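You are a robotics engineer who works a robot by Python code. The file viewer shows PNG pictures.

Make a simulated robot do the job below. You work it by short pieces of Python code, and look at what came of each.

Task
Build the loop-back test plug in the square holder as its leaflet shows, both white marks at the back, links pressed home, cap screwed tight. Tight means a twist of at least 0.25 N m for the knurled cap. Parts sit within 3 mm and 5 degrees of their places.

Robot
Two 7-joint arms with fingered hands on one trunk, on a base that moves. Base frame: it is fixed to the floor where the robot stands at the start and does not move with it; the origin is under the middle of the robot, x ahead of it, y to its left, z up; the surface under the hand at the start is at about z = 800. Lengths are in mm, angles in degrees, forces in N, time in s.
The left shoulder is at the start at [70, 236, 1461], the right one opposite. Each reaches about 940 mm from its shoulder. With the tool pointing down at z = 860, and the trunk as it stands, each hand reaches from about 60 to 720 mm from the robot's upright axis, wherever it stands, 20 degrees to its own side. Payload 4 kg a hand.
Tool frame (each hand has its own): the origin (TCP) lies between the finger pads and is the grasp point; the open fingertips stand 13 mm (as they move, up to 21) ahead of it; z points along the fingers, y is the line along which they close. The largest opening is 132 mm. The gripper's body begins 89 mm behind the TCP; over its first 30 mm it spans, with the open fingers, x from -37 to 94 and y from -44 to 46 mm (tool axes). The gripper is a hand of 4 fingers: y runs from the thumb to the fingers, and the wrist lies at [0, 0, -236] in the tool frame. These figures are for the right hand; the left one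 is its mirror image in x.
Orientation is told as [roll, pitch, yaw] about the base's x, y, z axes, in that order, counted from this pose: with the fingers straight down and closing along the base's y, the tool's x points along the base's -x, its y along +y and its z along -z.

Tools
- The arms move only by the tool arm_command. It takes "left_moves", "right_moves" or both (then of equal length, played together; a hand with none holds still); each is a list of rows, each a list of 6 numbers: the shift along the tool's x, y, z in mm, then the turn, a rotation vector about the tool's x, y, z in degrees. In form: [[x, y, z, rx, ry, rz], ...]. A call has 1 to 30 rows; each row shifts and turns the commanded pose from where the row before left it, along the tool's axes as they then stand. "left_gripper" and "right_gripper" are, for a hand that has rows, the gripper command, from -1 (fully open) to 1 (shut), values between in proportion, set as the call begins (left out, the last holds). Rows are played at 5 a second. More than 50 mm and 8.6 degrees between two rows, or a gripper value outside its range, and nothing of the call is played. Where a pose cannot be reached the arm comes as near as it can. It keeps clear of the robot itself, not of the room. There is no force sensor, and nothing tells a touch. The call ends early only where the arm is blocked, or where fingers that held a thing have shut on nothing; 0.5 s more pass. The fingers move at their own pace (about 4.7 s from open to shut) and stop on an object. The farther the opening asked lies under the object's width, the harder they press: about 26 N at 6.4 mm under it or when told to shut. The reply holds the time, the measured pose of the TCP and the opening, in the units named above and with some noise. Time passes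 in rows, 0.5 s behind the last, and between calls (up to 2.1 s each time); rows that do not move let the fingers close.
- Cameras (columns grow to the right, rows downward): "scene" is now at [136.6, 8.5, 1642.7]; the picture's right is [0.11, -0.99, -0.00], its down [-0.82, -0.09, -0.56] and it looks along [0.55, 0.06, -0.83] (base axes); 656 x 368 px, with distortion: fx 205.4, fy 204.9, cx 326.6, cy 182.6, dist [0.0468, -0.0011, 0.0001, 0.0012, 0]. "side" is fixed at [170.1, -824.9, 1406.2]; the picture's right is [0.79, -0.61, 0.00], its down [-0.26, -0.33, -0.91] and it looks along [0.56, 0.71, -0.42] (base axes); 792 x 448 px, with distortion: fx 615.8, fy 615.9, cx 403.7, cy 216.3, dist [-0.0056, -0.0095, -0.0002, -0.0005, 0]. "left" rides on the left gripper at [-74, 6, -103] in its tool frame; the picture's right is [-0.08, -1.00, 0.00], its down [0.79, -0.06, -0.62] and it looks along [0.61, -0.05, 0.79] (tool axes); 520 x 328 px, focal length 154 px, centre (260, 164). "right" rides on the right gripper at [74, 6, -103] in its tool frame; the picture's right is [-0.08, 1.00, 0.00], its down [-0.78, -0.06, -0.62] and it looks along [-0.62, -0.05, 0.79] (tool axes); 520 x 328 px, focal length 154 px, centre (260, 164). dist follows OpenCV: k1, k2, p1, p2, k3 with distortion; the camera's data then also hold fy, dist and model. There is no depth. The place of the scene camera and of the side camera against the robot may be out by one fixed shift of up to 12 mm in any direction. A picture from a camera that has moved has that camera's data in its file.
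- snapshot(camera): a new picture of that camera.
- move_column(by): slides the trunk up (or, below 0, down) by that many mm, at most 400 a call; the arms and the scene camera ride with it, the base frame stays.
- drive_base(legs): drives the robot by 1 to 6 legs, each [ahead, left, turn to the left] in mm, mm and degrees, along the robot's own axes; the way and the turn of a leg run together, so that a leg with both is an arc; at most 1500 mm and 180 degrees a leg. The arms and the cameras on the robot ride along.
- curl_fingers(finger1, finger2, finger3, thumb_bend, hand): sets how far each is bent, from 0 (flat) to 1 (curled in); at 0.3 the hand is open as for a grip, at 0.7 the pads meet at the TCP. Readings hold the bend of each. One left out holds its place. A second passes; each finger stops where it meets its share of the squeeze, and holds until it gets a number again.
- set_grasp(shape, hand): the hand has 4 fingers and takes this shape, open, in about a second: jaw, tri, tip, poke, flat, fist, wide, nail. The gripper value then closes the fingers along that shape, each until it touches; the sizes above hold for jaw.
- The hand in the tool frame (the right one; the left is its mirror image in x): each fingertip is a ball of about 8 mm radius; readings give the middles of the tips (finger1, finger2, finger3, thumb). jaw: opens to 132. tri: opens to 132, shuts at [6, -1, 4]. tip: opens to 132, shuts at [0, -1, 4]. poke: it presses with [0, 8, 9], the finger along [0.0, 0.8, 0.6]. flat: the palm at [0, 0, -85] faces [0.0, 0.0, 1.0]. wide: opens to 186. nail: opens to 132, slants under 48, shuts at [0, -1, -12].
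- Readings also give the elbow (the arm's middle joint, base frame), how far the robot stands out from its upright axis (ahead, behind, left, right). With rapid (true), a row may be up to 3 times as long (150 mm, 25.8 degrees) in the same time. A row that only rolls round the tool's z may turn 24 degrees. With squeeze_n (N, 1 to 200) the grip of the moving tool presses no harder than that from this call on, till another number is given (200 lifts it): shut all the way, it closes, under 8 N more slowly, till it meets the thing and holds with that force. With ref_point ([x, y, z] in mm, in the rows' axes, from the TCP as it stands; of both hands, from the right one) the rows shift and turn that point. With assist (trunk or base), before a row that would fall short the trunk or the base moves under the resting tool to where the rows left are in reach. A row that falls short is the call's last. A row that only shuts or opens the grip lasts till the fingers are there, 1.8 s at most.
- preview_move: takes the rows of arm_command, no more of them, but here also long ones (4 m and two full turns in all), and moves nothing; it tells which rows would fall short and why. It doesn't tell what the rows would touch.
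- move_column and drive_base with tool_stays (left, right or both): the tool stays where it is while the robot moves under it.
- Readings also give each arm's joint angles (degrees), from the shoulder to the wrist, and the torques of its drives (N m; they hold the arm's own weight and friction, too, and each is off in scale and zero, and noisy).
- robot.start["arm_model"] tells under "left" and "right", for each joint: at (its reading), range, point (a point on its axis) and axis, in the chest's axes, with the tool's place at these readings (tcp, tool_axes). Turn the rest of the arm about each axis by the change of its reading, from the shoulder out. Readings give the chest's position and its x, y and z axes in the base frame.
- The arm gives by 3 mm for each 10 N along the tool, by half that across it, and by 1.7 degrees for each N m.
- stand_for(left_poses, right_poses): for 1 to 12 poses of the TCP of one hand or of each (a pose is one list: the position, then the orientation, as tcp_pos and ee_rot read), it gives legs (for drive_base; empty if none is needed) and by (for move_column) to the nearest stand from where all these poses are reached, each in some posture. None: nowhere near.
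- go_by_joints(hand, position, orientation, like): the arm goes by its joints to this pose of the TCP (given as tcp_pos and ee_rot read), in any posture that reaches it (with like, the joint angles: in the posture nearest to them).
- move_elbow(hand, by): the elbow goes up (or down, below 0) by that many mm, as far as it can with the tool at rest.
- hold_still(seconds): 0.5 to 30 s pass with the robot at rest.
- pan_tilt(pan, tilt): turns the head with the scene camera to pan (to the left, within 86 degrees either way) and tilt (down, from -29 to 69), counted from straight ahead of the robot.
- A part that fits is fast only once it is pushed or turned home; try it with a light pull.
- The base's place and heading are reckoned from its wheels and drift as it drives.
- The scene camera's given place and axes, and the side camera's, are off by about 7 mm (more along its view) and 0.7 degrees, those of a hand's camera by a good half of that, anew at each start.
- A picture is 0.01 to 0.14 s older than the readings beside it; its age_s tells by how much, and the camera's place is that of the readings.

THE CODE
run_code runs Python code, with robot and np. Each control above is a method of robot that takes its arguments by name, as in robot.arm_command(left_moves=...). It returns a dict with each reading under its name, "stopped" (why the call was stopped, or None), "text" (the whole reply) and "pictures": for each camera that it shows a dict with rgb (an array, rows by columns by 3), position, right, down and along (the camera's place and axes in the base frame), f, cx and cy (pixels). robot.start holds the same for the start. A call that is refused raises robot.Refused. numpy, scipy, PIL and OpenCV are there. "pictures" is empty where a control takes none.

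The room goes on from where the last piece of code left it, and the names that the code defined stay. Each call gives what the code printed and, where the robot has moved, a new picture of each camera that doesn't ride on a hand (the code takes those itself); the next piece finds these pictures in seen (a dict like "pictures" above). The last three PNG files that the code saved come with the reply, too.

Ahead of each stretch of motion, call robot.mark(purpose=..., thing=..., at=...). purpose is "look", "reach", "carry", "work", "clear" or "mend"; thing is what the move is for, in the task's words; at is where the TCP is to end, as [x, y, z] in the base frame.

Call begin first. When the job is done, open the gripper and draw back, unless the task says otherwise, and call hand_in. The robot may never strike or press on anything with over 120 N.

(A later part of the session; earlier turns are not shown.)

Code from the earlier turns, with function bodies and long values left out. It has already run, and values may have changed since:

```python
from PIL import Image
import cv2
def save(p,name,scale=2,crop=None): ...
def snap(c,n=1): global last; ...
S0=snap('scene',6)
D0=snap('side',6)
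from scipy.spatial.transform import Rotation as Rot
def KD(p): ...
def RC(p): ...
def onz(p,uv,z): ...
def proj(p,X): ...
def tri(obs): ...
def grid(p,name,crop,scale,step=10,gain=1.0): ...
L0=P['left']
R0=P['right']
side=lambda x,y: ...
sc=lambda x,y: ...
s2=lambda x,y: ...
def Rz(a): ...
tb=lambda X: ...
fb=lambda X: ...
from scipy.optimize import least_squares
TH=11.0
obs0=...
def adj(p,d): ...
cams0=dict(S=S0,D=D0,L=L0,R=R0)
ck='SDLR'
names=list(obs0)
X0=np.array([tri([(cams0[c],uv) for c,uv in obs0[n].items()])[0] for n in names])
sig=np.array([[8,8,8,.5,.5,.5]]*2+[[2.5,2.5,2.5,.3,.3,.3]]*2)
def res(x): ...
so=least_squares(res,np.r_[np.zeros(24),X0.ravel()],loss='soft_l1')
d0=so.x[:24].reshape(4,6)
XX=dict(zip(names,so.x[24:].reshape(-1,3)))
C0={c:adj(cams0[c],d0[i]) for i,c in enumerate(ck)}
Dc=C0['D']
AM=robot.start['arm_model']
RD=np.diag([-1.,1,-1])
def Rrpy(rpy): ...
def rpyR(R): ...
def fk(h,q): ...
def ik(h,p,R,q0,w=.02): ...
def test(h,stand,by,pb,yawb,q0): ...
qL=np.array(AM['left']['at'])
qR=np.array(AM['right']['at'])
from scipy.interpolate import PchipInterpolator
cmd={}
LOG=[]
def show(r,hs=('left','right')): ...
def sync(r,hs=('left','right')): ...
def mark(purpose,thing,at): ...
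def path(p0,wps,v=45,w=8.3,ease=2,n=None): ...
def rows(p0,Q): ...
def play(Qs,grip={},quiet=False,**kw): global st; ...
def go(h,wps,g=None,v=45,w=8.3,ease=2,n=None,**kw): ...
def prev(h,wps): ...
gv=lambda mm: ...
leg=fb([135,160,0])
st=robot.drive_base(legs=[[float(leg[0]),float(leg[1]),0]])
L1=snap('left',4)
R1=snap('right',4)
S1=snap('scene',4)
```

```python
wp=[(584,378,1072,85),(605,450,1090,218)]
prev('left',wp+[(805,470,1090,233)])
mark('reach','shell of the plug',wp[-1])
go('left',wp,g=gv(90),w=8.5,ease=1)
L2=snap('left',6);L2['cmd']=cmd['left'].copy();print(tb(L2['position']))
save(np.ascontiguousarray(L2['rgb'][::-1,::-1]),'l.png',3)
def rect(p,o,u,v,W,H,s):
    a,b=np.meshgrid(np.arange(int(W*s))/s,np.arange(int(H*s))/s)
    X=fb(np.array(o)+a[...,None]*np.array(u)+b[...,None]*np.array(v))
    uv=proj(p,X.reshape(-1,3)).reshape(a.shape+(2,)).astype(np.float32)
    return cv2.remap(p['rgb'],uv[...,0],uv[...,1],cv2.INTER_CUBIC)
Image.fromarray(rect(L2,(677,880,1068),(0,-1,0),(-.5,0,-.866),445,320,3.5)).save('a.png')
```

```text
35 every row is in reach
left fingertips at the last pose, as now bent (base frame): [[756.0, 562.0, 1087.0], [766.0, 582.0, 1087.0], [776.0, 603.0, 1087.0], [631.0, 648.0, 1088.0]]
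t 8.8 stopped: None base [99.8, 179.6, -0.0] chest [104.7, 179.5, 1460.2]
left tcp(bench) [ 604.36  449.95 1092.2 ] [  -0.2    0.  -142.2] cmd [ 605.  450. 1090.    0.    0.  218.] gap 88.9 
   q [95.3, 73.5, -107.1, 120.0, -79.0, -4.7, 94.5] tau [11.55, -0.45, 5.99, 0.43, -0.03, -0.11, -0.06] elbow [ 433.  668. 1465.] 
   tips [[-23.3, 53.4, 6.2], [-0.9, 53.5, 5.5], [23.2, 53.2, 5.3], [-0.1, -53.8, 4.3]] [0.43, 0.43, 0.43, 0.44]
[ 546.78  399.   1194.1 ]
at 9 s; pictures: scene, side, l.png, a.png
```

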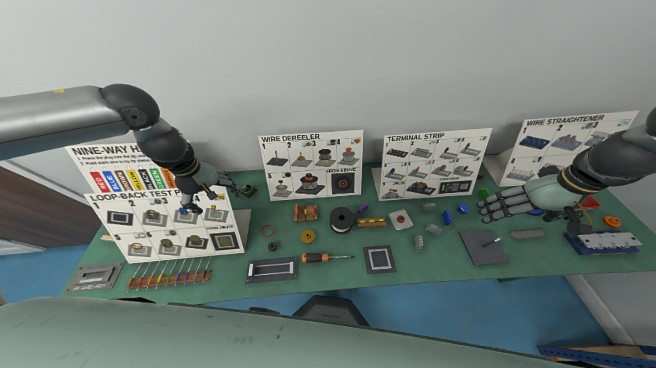

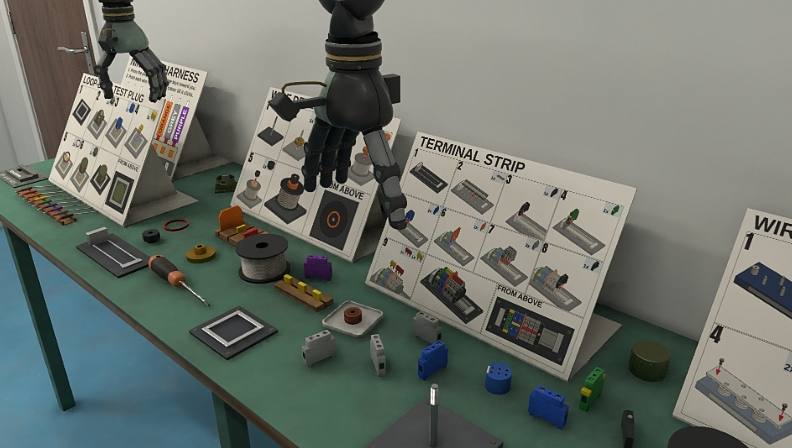

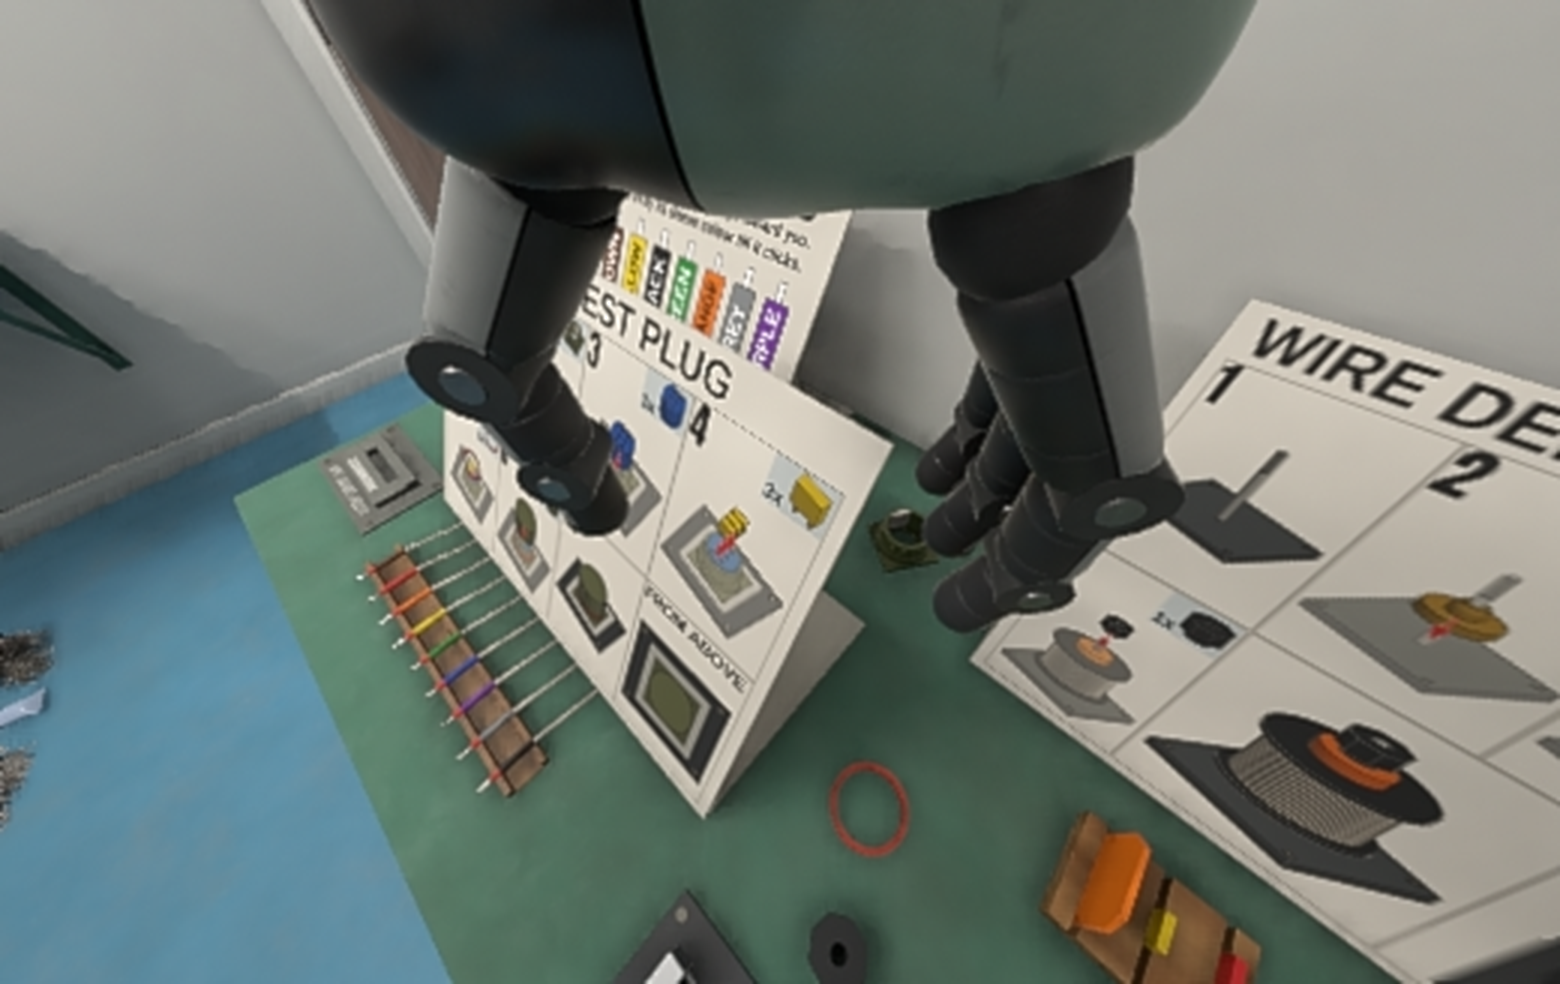

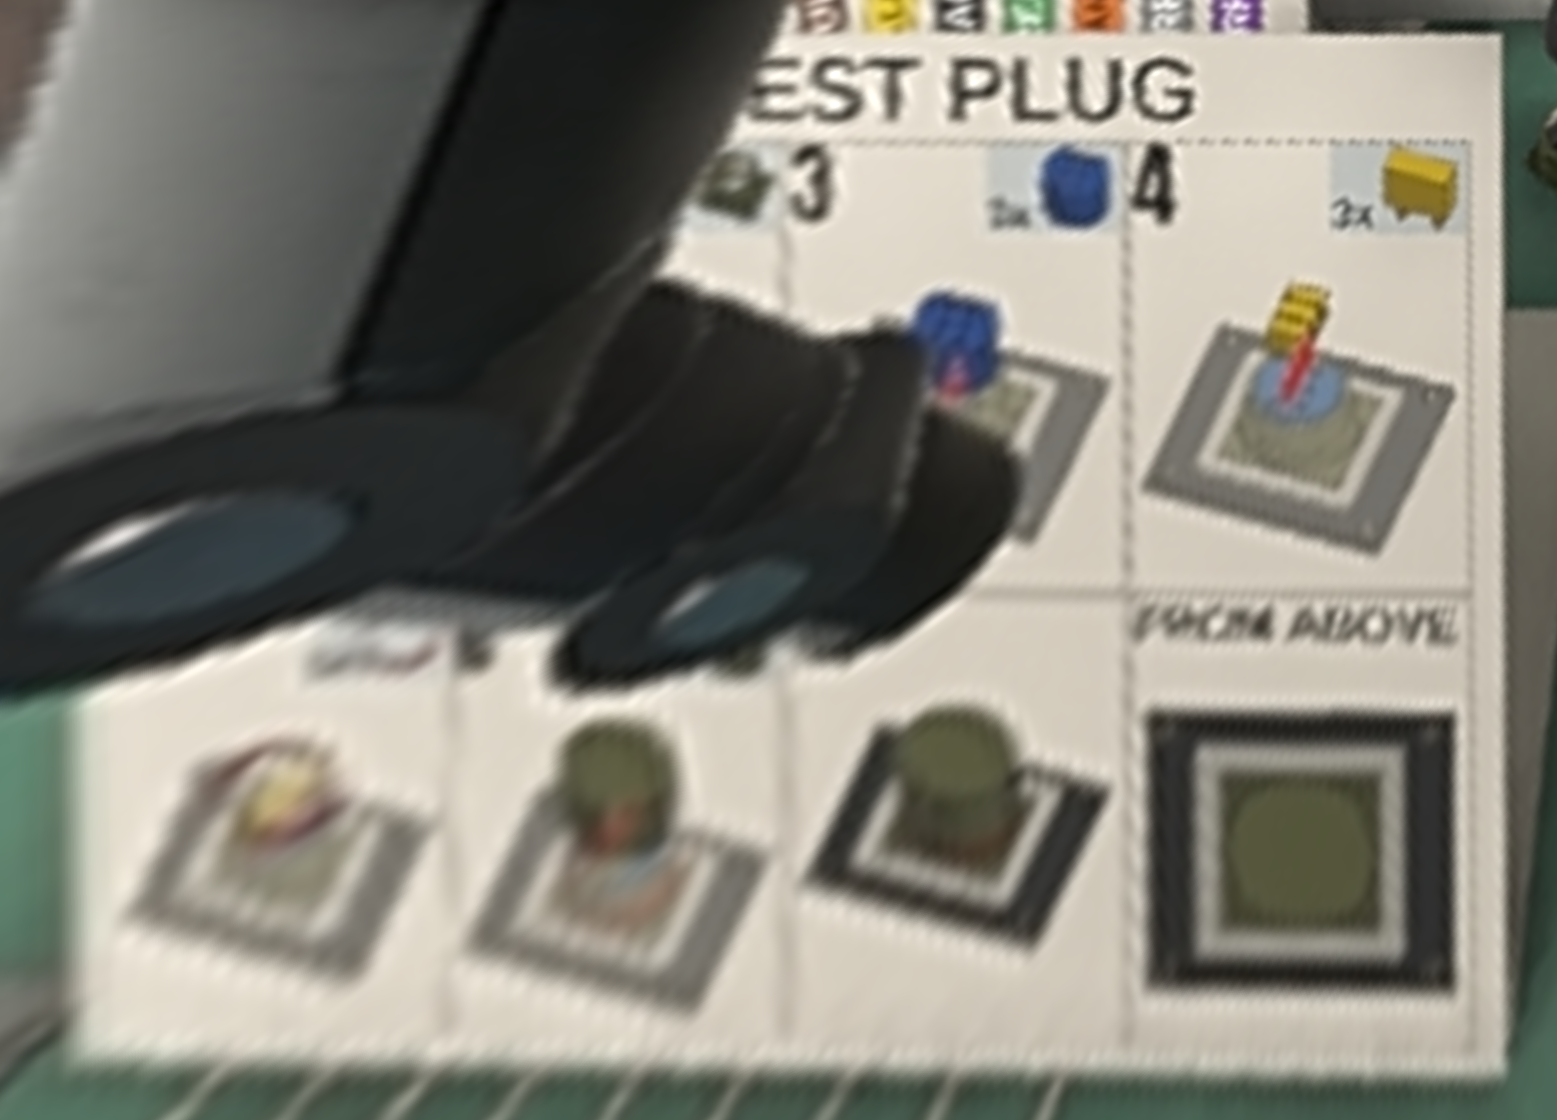

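```python
un=lambda x,y,s=3:(519-(x/s-.5),327-(y/s-.5))
print('shell',tb(onz(L2,un(903,524),824)),tb(onz(L2,[un(883,571),un(938,563),un(870,526)],798)))
print('ring',tb(tri([(L2,un(869,809)),(L1,sc(747,234))])[0]),'corner',tb(tri([(L2,un(703,818)),(L1,sc(654,372))])[0]), tb(onz(L2,un(893,446),1058)))
S2=snap('scene',4);D2=snap('side',4)
mark('reach','shell of the plug',(803,468,940))
go('left',[(803,468,1090,233)],v=40)
L3=snap('left',3);L3['cmd']=cmd['left'].copy()
print(tb(L3['position']))
save(np.ascontiguousarray(L3['rgb'][::-1,::-1]),'l.png',3)
Image.fromarray(rect(adj(S2,d0[0]),(677,880,1068),(0,-1,0),(-.5,0,-.866),445,320,3.5)).save('a.png')
Image.fromarray(rect(adj(D2,d0[1]),(677,880,1068),(0,-1,0),(-.5,0,-.866),445,320,3.5)).save('b.png')
```

```text
shell [809.7  477.33 824.  ] [[769.31 467.43 798.  ]
 [812.2  432.81 798.  ]
 [803.42 506.62 798.  ]]
ring [604.33 367.27 803.61] corner [523.27 449.35 805.08] [ 673.02  451.55 1058.  ]
t 10.7 stopped: None base [99.7, 179.6, 0.1] chest [104.2, 179.0, 1460.5]
left tcp(bench) [ 802.76  466.5  1092.6 ] [   0.    -0.2 -126.9] cmd [ 803.  468. 1090.    0.    0.  233.] gap 88.9 
   q [98.4, 48.3, -116.6, 70.3, -72.4, 12.0, 86.7] tau [18.45, -1.61, 5.64, -1.92, 0.07, -0.1, -0.01] elbow [ 537.  565. 1482.] 
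   tips [[-23.3, 53.4, 6.2], [-0.9, 53.5, 5.5], [23.2, 53.2, 5.3], [-0.1, -53.8, 4.3]] [0.43, 0.43, 0.43, 0.44]
[ 760.36  404.55 1196.  ]
at 11 s; pictures: scene, side, l.png, a.png, b.png
```

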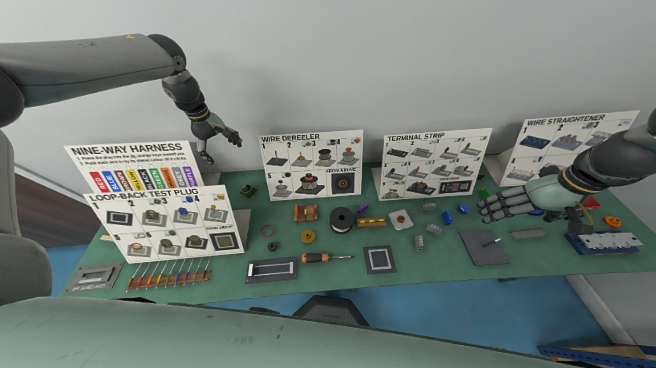

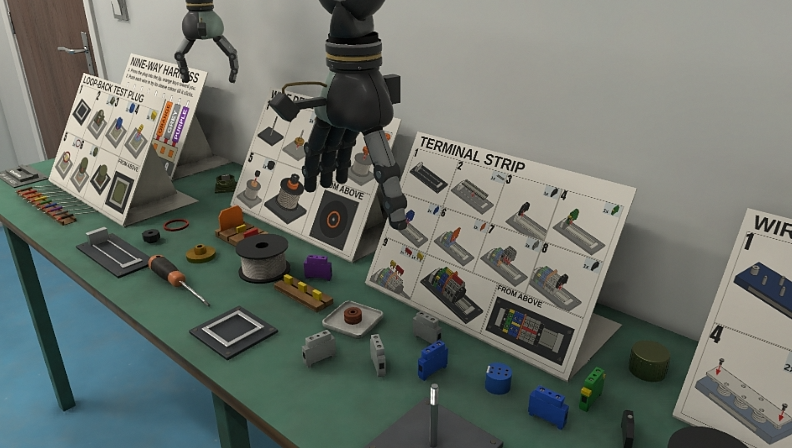

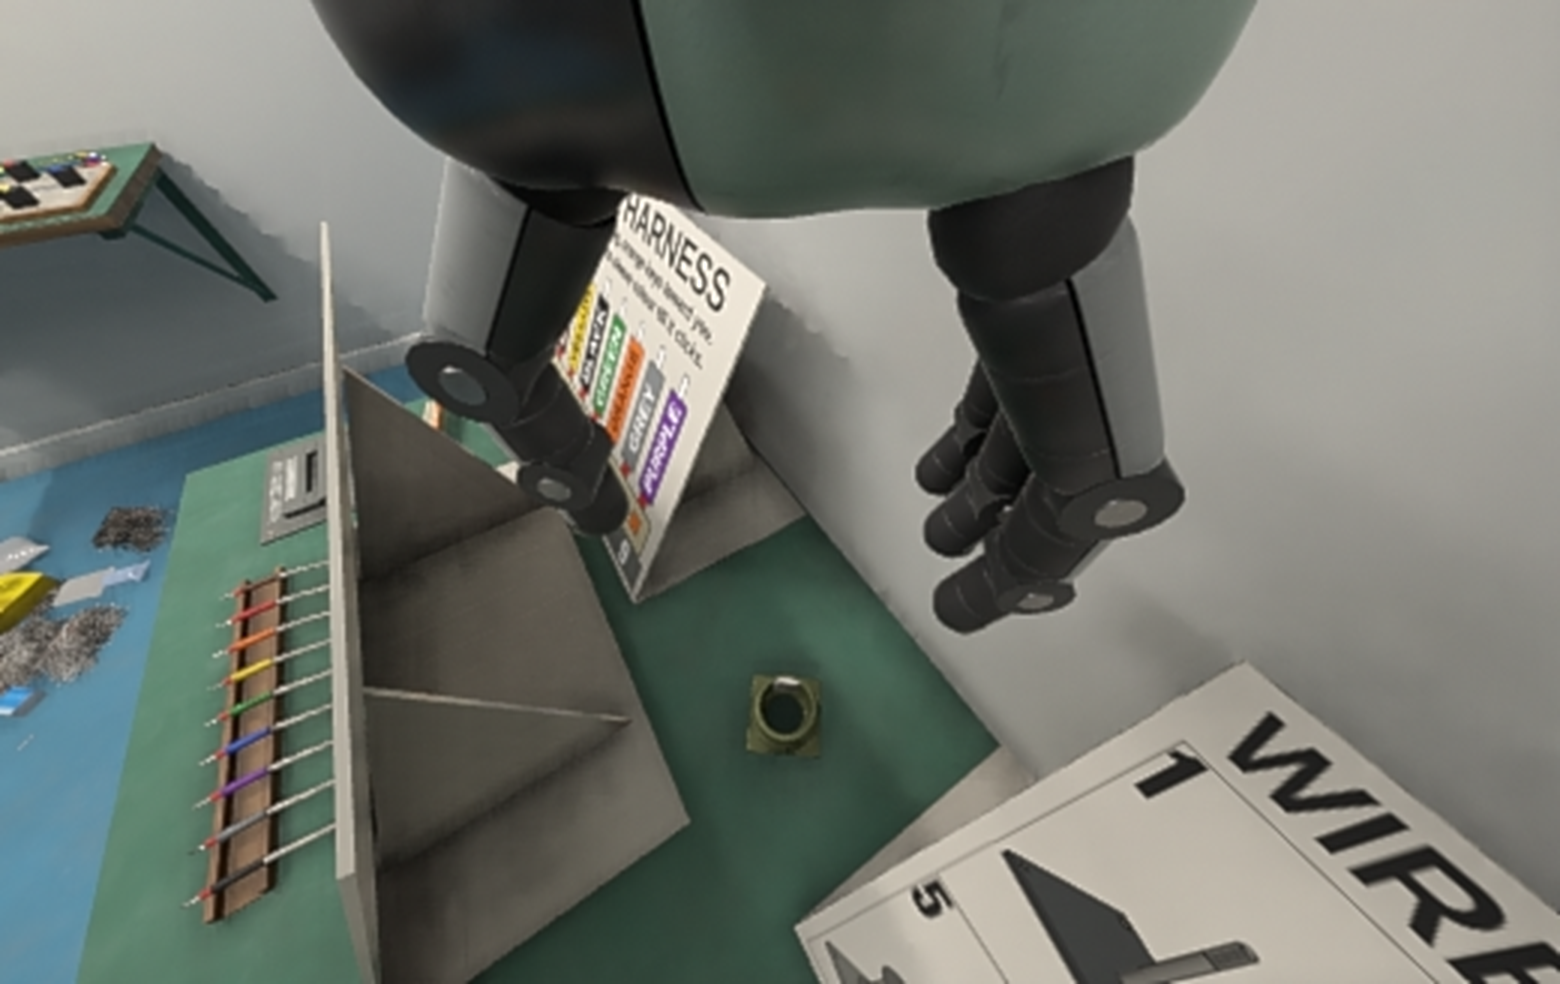

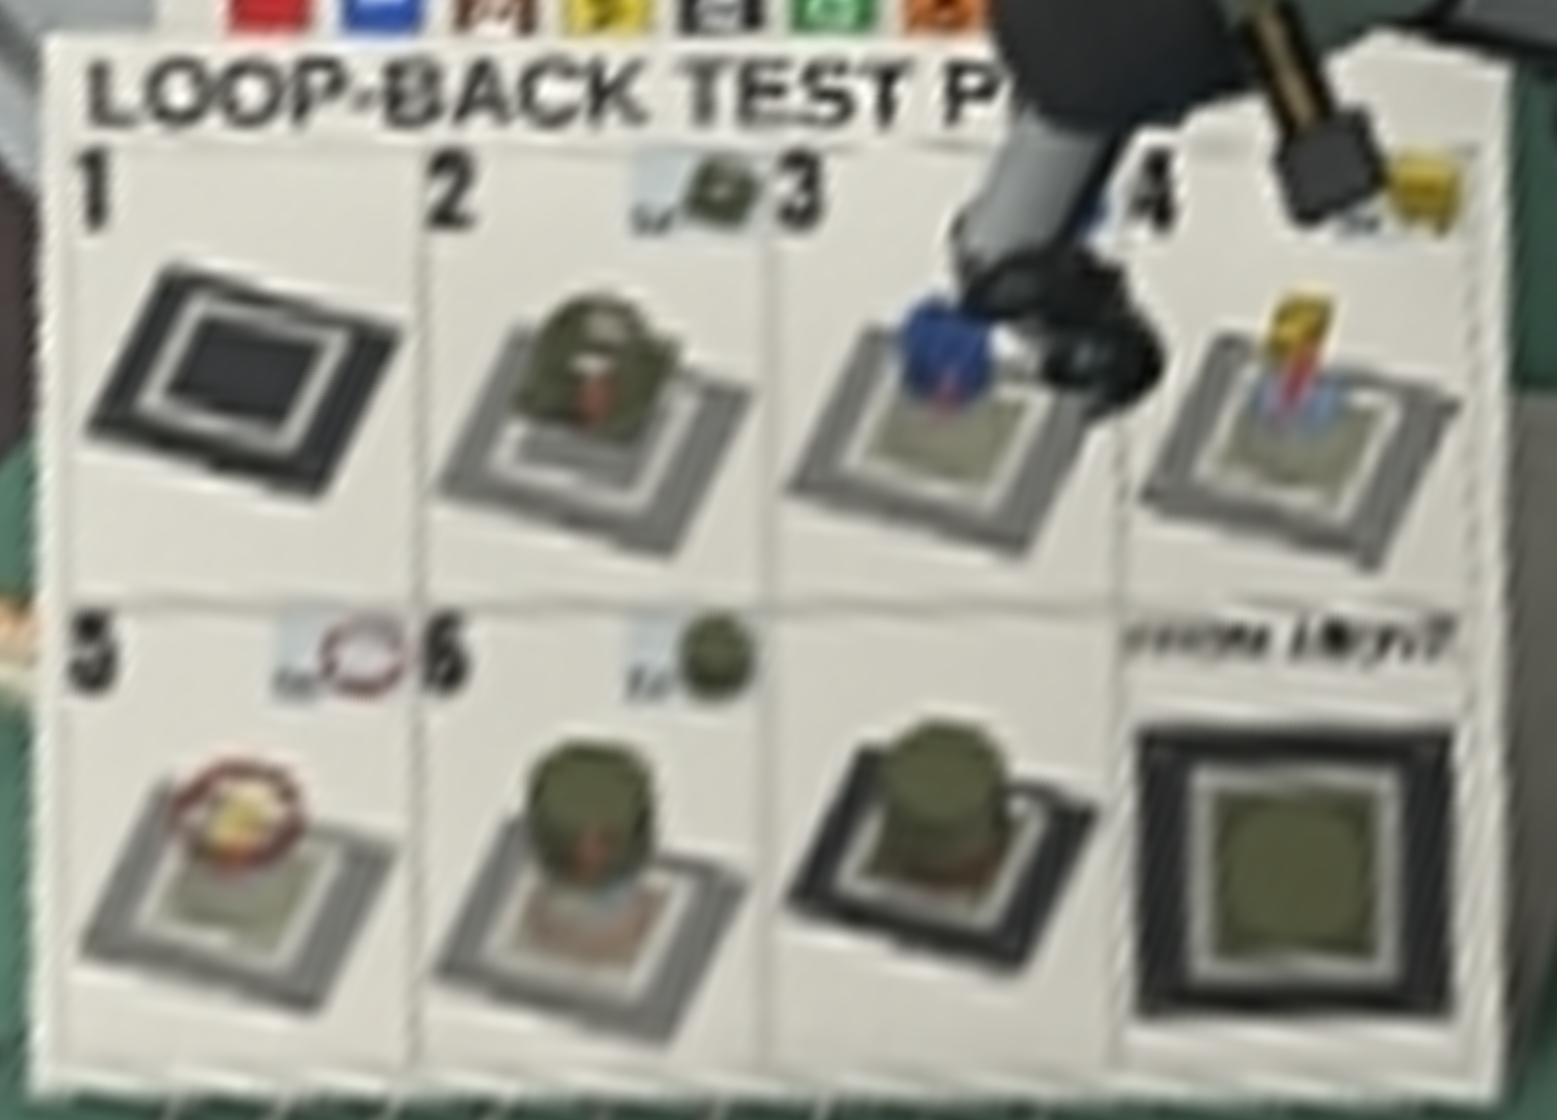

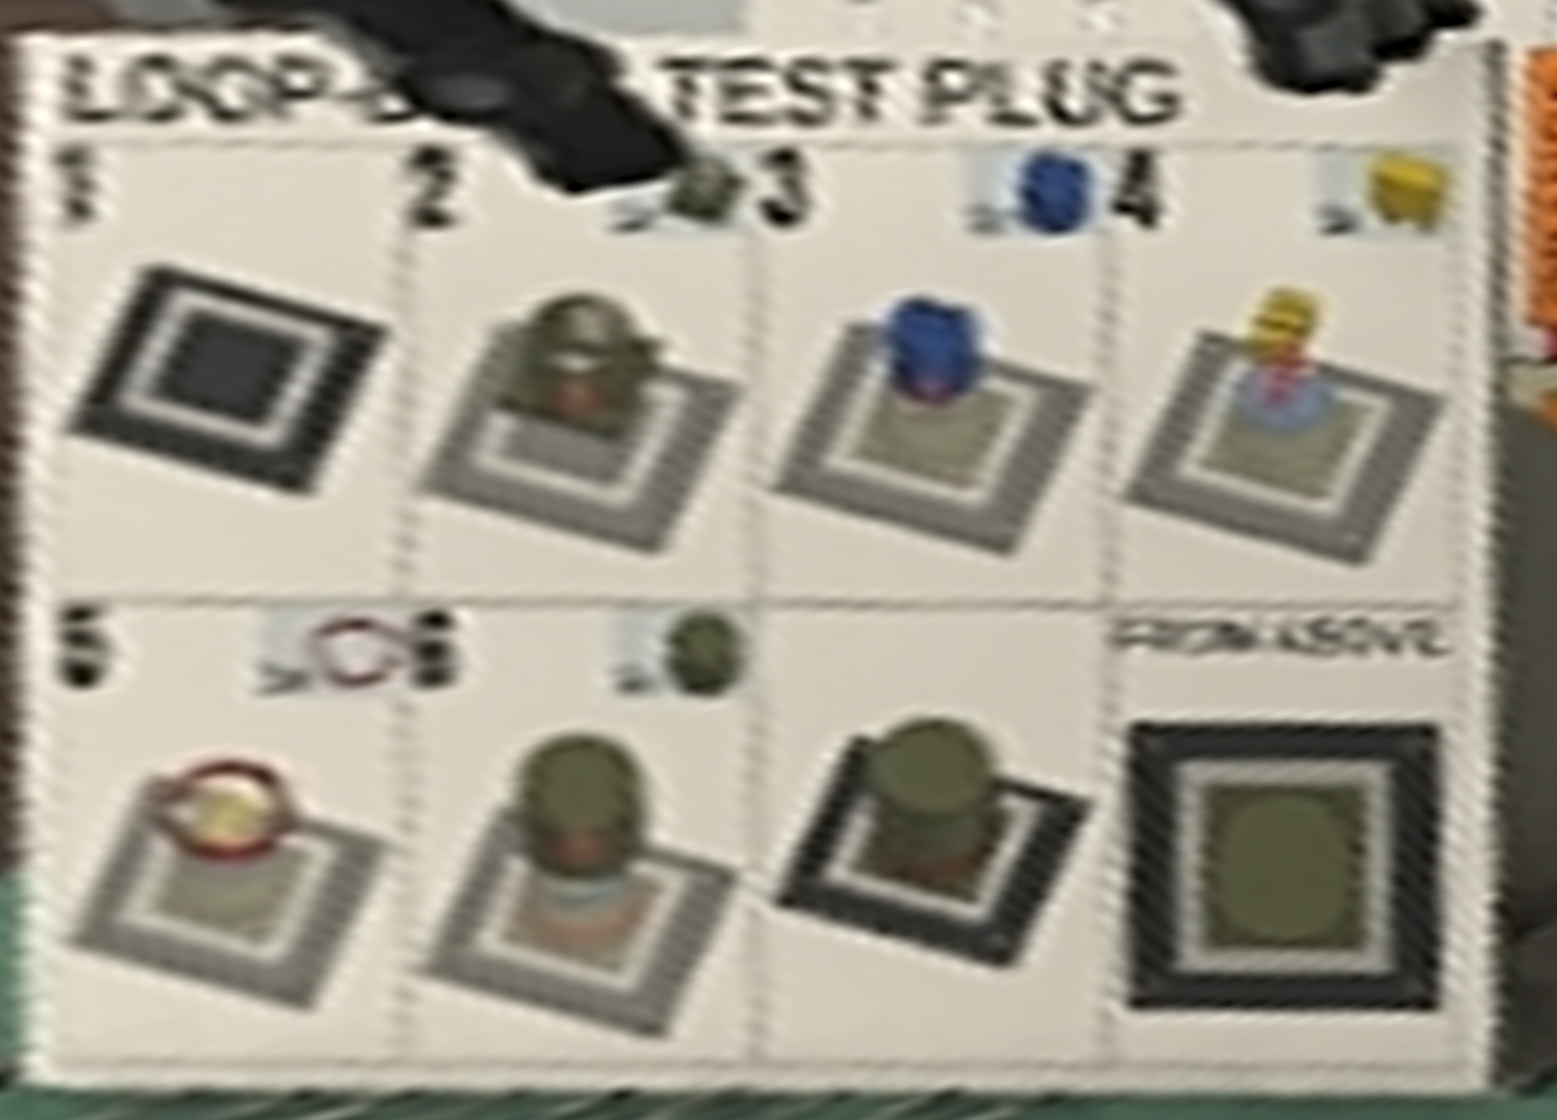

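```python
L2['st']=LOG[-2][1];L3['st']=LOG[-1][1]
def hsnap(h,n=5):
    p=snap(h,n);p['cmd']=cmd[h].copy();p['st']=st;p['h']=h;return p
def up(p,name='l.png',s=3): save(np.ascontiguousarray(p['rgb'][::-1,::-1]),name,s)
def top(p,c,z,name=None,half=50,s=10,gain=1.0,step=10):
    # view from above in bench axes: up = back (+x'), left = +y'
    im=rect(p,(c[0]+half,c[1]+half,z),(0,-1,0),(-1,0,0),2*half,2*half,s)
    im=np.clip(im*float(gain),0,255).astype(np.uint8)
    for x in np.arange(np.ceil((c[0]-half)/step)*step,c[0]+half,step):
        r=int(round((c[0]+half-x)*s));cv2.putText(im,'%d'%x,(2,r+4),0,.42,(255,255,0),1)
        for y in np.arange(np.ceil((c[1]-half)/step)*step,c[1]+half,step):
            k=int(round((c[1]+half-y)*s));cv2.circle(im,(k,r),2,(255,0,255),-1);cv2.putText(im,'%d'%y,(k-12,12),0,.42,(255,255,0),1)
    if name: Image.fromarray(im).save(name)
    return im
mark('reach','shell of the plug',(803,468,920))
st=robot.move_column(by=-170);cmd['left'][2]-=170;cmd['right'][2]-=170;show(st)
L4=hsnap('left');R4=hsnap('right');print(tb(L4['position']))
up(L4);up(R4,'r.png')
Image.fromarray(np.hstack([top(p,(808,470),802,half=55,s=5.5,gain=1.8) for p in (L2,L3,L4)])).save('a.png')
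```

```text
t 13.4 stopped: None base [99.7, 179.6, -0.0] chest [105.5, 178.2, 1291.4]
left tcp(bench) [802.08 468.77 922.5 ] [   0.1   -0.1 -126.9] cmd [803. 468. 920.   0.   0. 233.] gap 88.9 
   q [98.8, 48.2, -117.5, 70.4, -71.8, 12.4, 86.9] tau [18.37, -2.52, 5.36, -2.32, 0.06, 0.01, -0.01] elbow [ 540.  563. 1314.] 
   tips [[-23.3, 53.4, 6.2], [-0.9, 53.5, 5.5], [23.2, 53.2, 5.3], [-0.1, -53.8, 4.3]] [0.43, 0.43, 0.43, 0.44]
right tcp(bench) [ 469.97 -368.24  956.1 ] [ -0.1   0.1 -11. ] cmd [ 472.46 -366.99  956.9    -0.1     0.2   -10.9 ] gap 131.8 
   q [-39.1, 113.7, 20.5, 112.2, -63.8, 9.2, 36.5] tau [15.23, 9.31, 9.19, -1.7, 0.1, -0.02, 0.01] elbow [ 213. -419. 1390.] 
   tips [[22.8, 74.7, 4.7], [-1.2, 74.2, 4.5], [-22.7, 73.5, 4.3], [0.8, -74.7, 4.1]] [0.3, 0.3, 0.3, 0.3]
[ 759.53  405.52 1025.6 ]
at 13 s; pictures: scene, side, l.png, r.png, a.png
```

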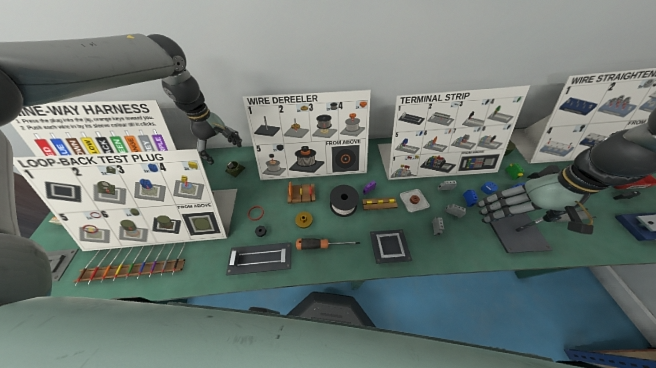

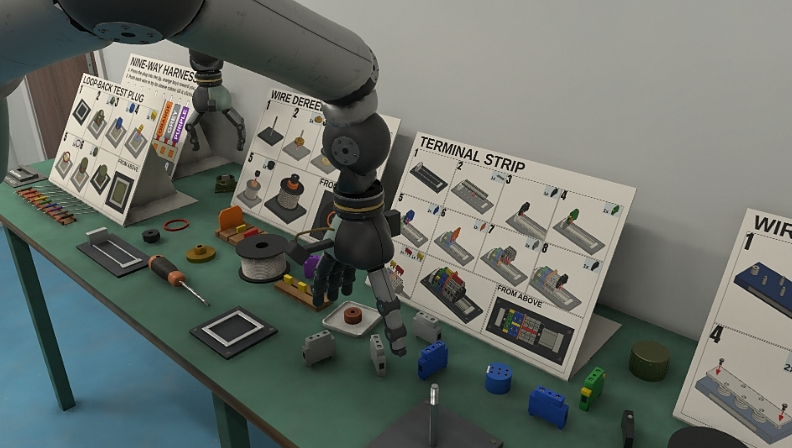

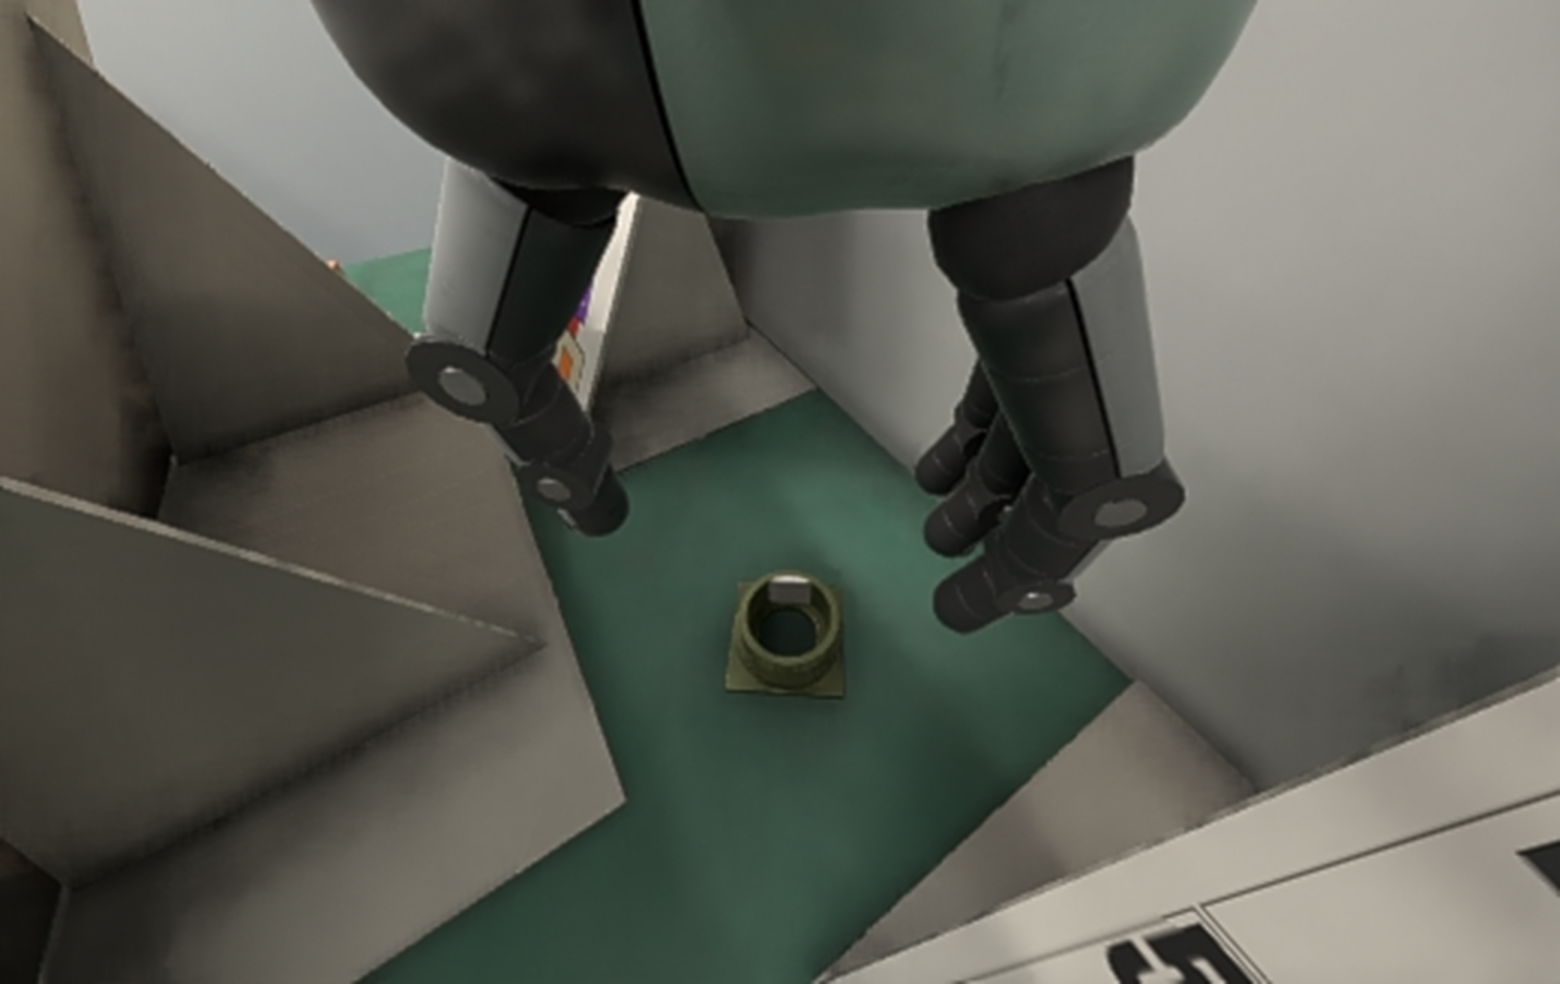

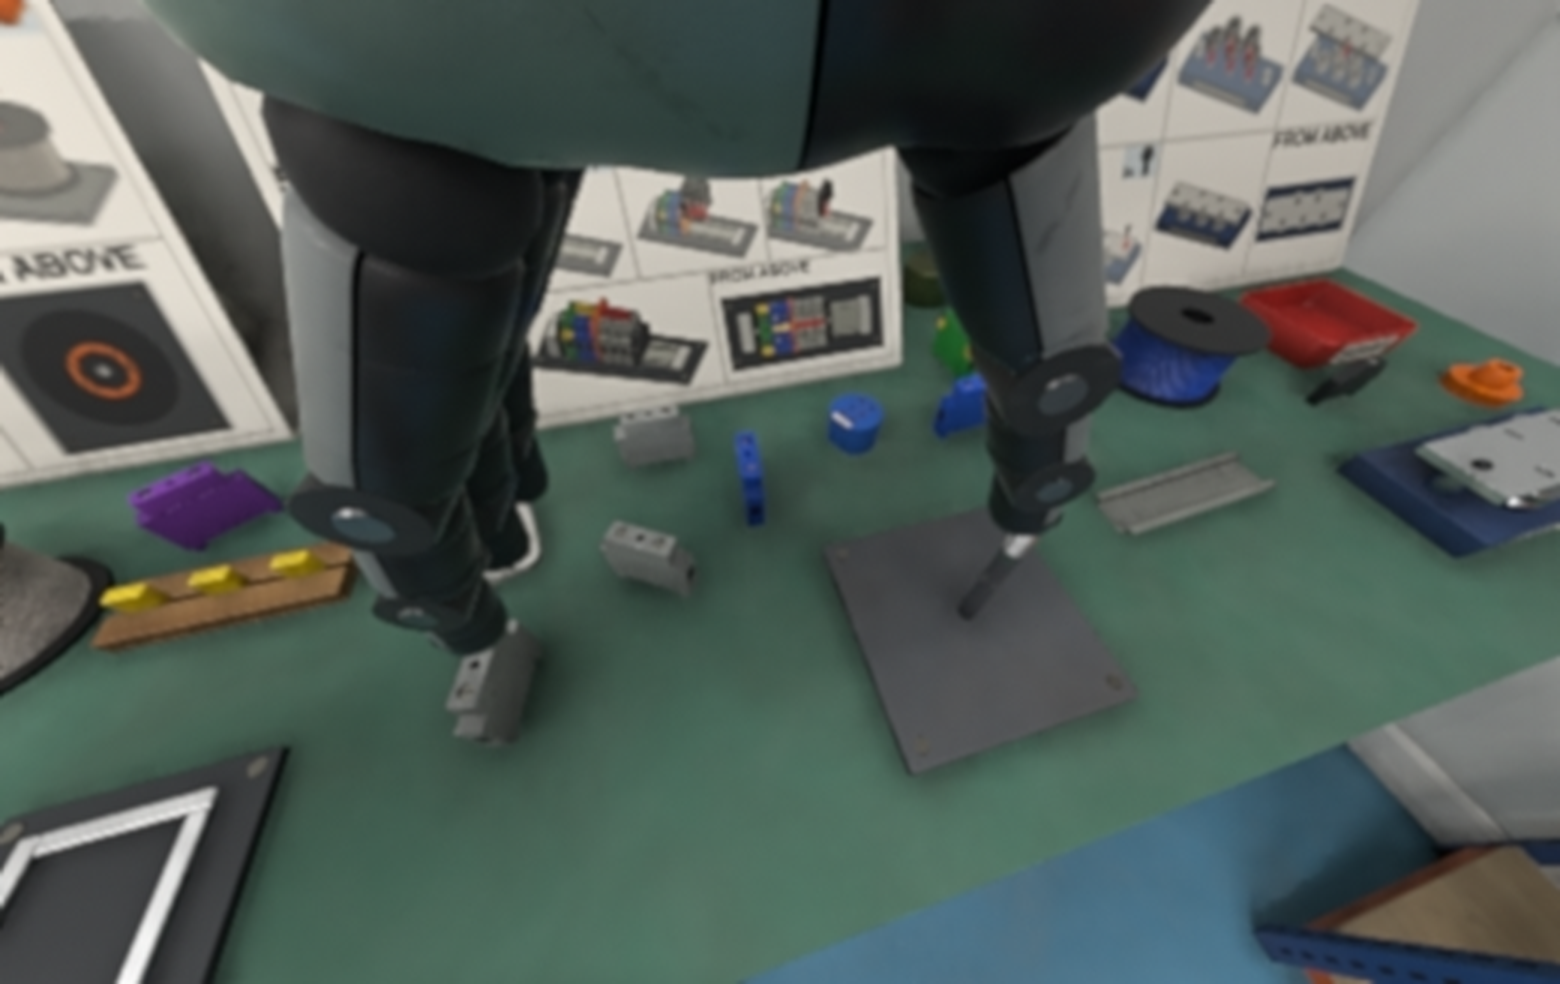

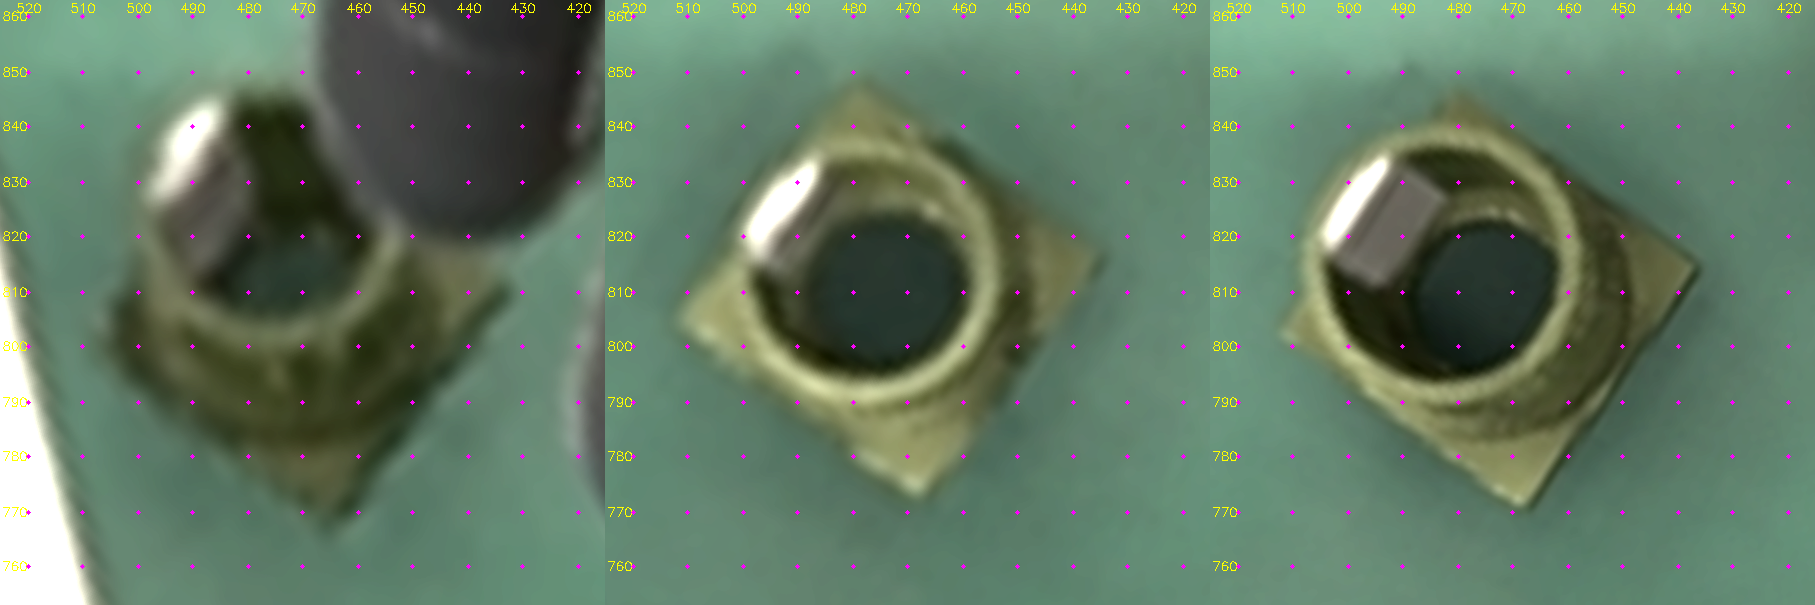

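```python
L1['cmd']=np.array([579.16,348.6,1023.4,0,.1,-10.9]);L0['cmd']=np.r_[tb([401.6,272.3,1025.2]),0,0,-11]
R0['cmd']=np.r_[tb([431.8,-450.6,1125]),-.1,.1,-11];R1['cmd']=np.array([472.46,-366.99,1126.9,-.1,.2,-10.9])
for p in (L0,L1,L2,L3,L4,R0,R1,R4):
    R=Rrpy(p['cmd'][3:]);print(R.T@(tb(p['position'])-p['cmd'][:3]),(tb(RC(p))@R).ravel()*100)
def fkb(r,h):
    p,R,_=fk(h,r[h+'_joint angles']);A=np.array(r['chest axes']).T
    return tb(np.array(r['chest position'])+A@p),rpyR(Rz(-TH)@A@R)
for p in (L2,L3,L4): print(fkb(p['st'],'left'),p['st']['chest axes'])
grid(L4,'a.png',(160,105,350,195),9,10,1.6)
grid(L1,'b.png',(120,0,400,190),6,10,1.3)
grid(L2,'c.png',(100,0,330,200),7,10,1.3)
```

```text
[ -72.7    4.4 -102.7] [ -7.83 -99.69   0.02  78.47  -6.17 -61.67  61.49  -4.82  78.71]
[ -73.22    4.77 -104.53] [ -7.84 -99.69  -0.11  78.32  -6.08 -61.88  61.69  -4.93  78.55]
[ -77.28    4.34 -104.1 ] [ -7.27 -99.74  -0.37  78.65  -5.5  -61.5   61.32  -4.76  78.85]
[ -76.33    4.13 -106.  ] [ -8.15 -99.67   0.13  78.51  -6.49 -61.6   61.39  -4.91  78.78]
[ -76.05    2.88 -105.6 ] [ -8.14 -99.67   0.11  78.47  -6.48 -61.65  61.46  -4.93  78.74]
[  74.28    4.92 -103.98] [ -7.61  99.71  -0.27 -78.35  -6.15 -61.83 -61.66  -4.49  78.6 ]
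[  74.05    6.75 -100.95] [ -7.71  99.71  -0.15 -78.39  -6.16 -61.77 -61.6   -4.65  78.64]
[  75.85    4.56 -101.24] [ -7.67  99.71  -0.28 -78.38  -6.21 -61.78 -61.63  -4.52  78.63]
(array([ 600.89,  452.19, 1091.69]), array([  -0.16,    0.04, -142.29])) [[1.0, 0.0009, -0.0027], [-0.0009, 1.0, 0.0001], [0.0027, -0.0001, 1.0]]
(array([ 797.51,  469.42, 1094.62]), array([   0.16,   -0.02, -126.83])) [[1.0, 0.0009, -0.0036], [-0.0009, 1.0, 0.0003], [0.0036, -0.0003, 1.0]]
(array([799.22, 468.68, 925.2 ]), array([   0.27,    0.01, -126.87])) [[1.0, 0.0009, -0.0032], [-0.0009, 1.0, 0.0002], [0.0032, -0.0002, 1.0]]
at 13 s; pictures: a.png, b.png, c.png
```

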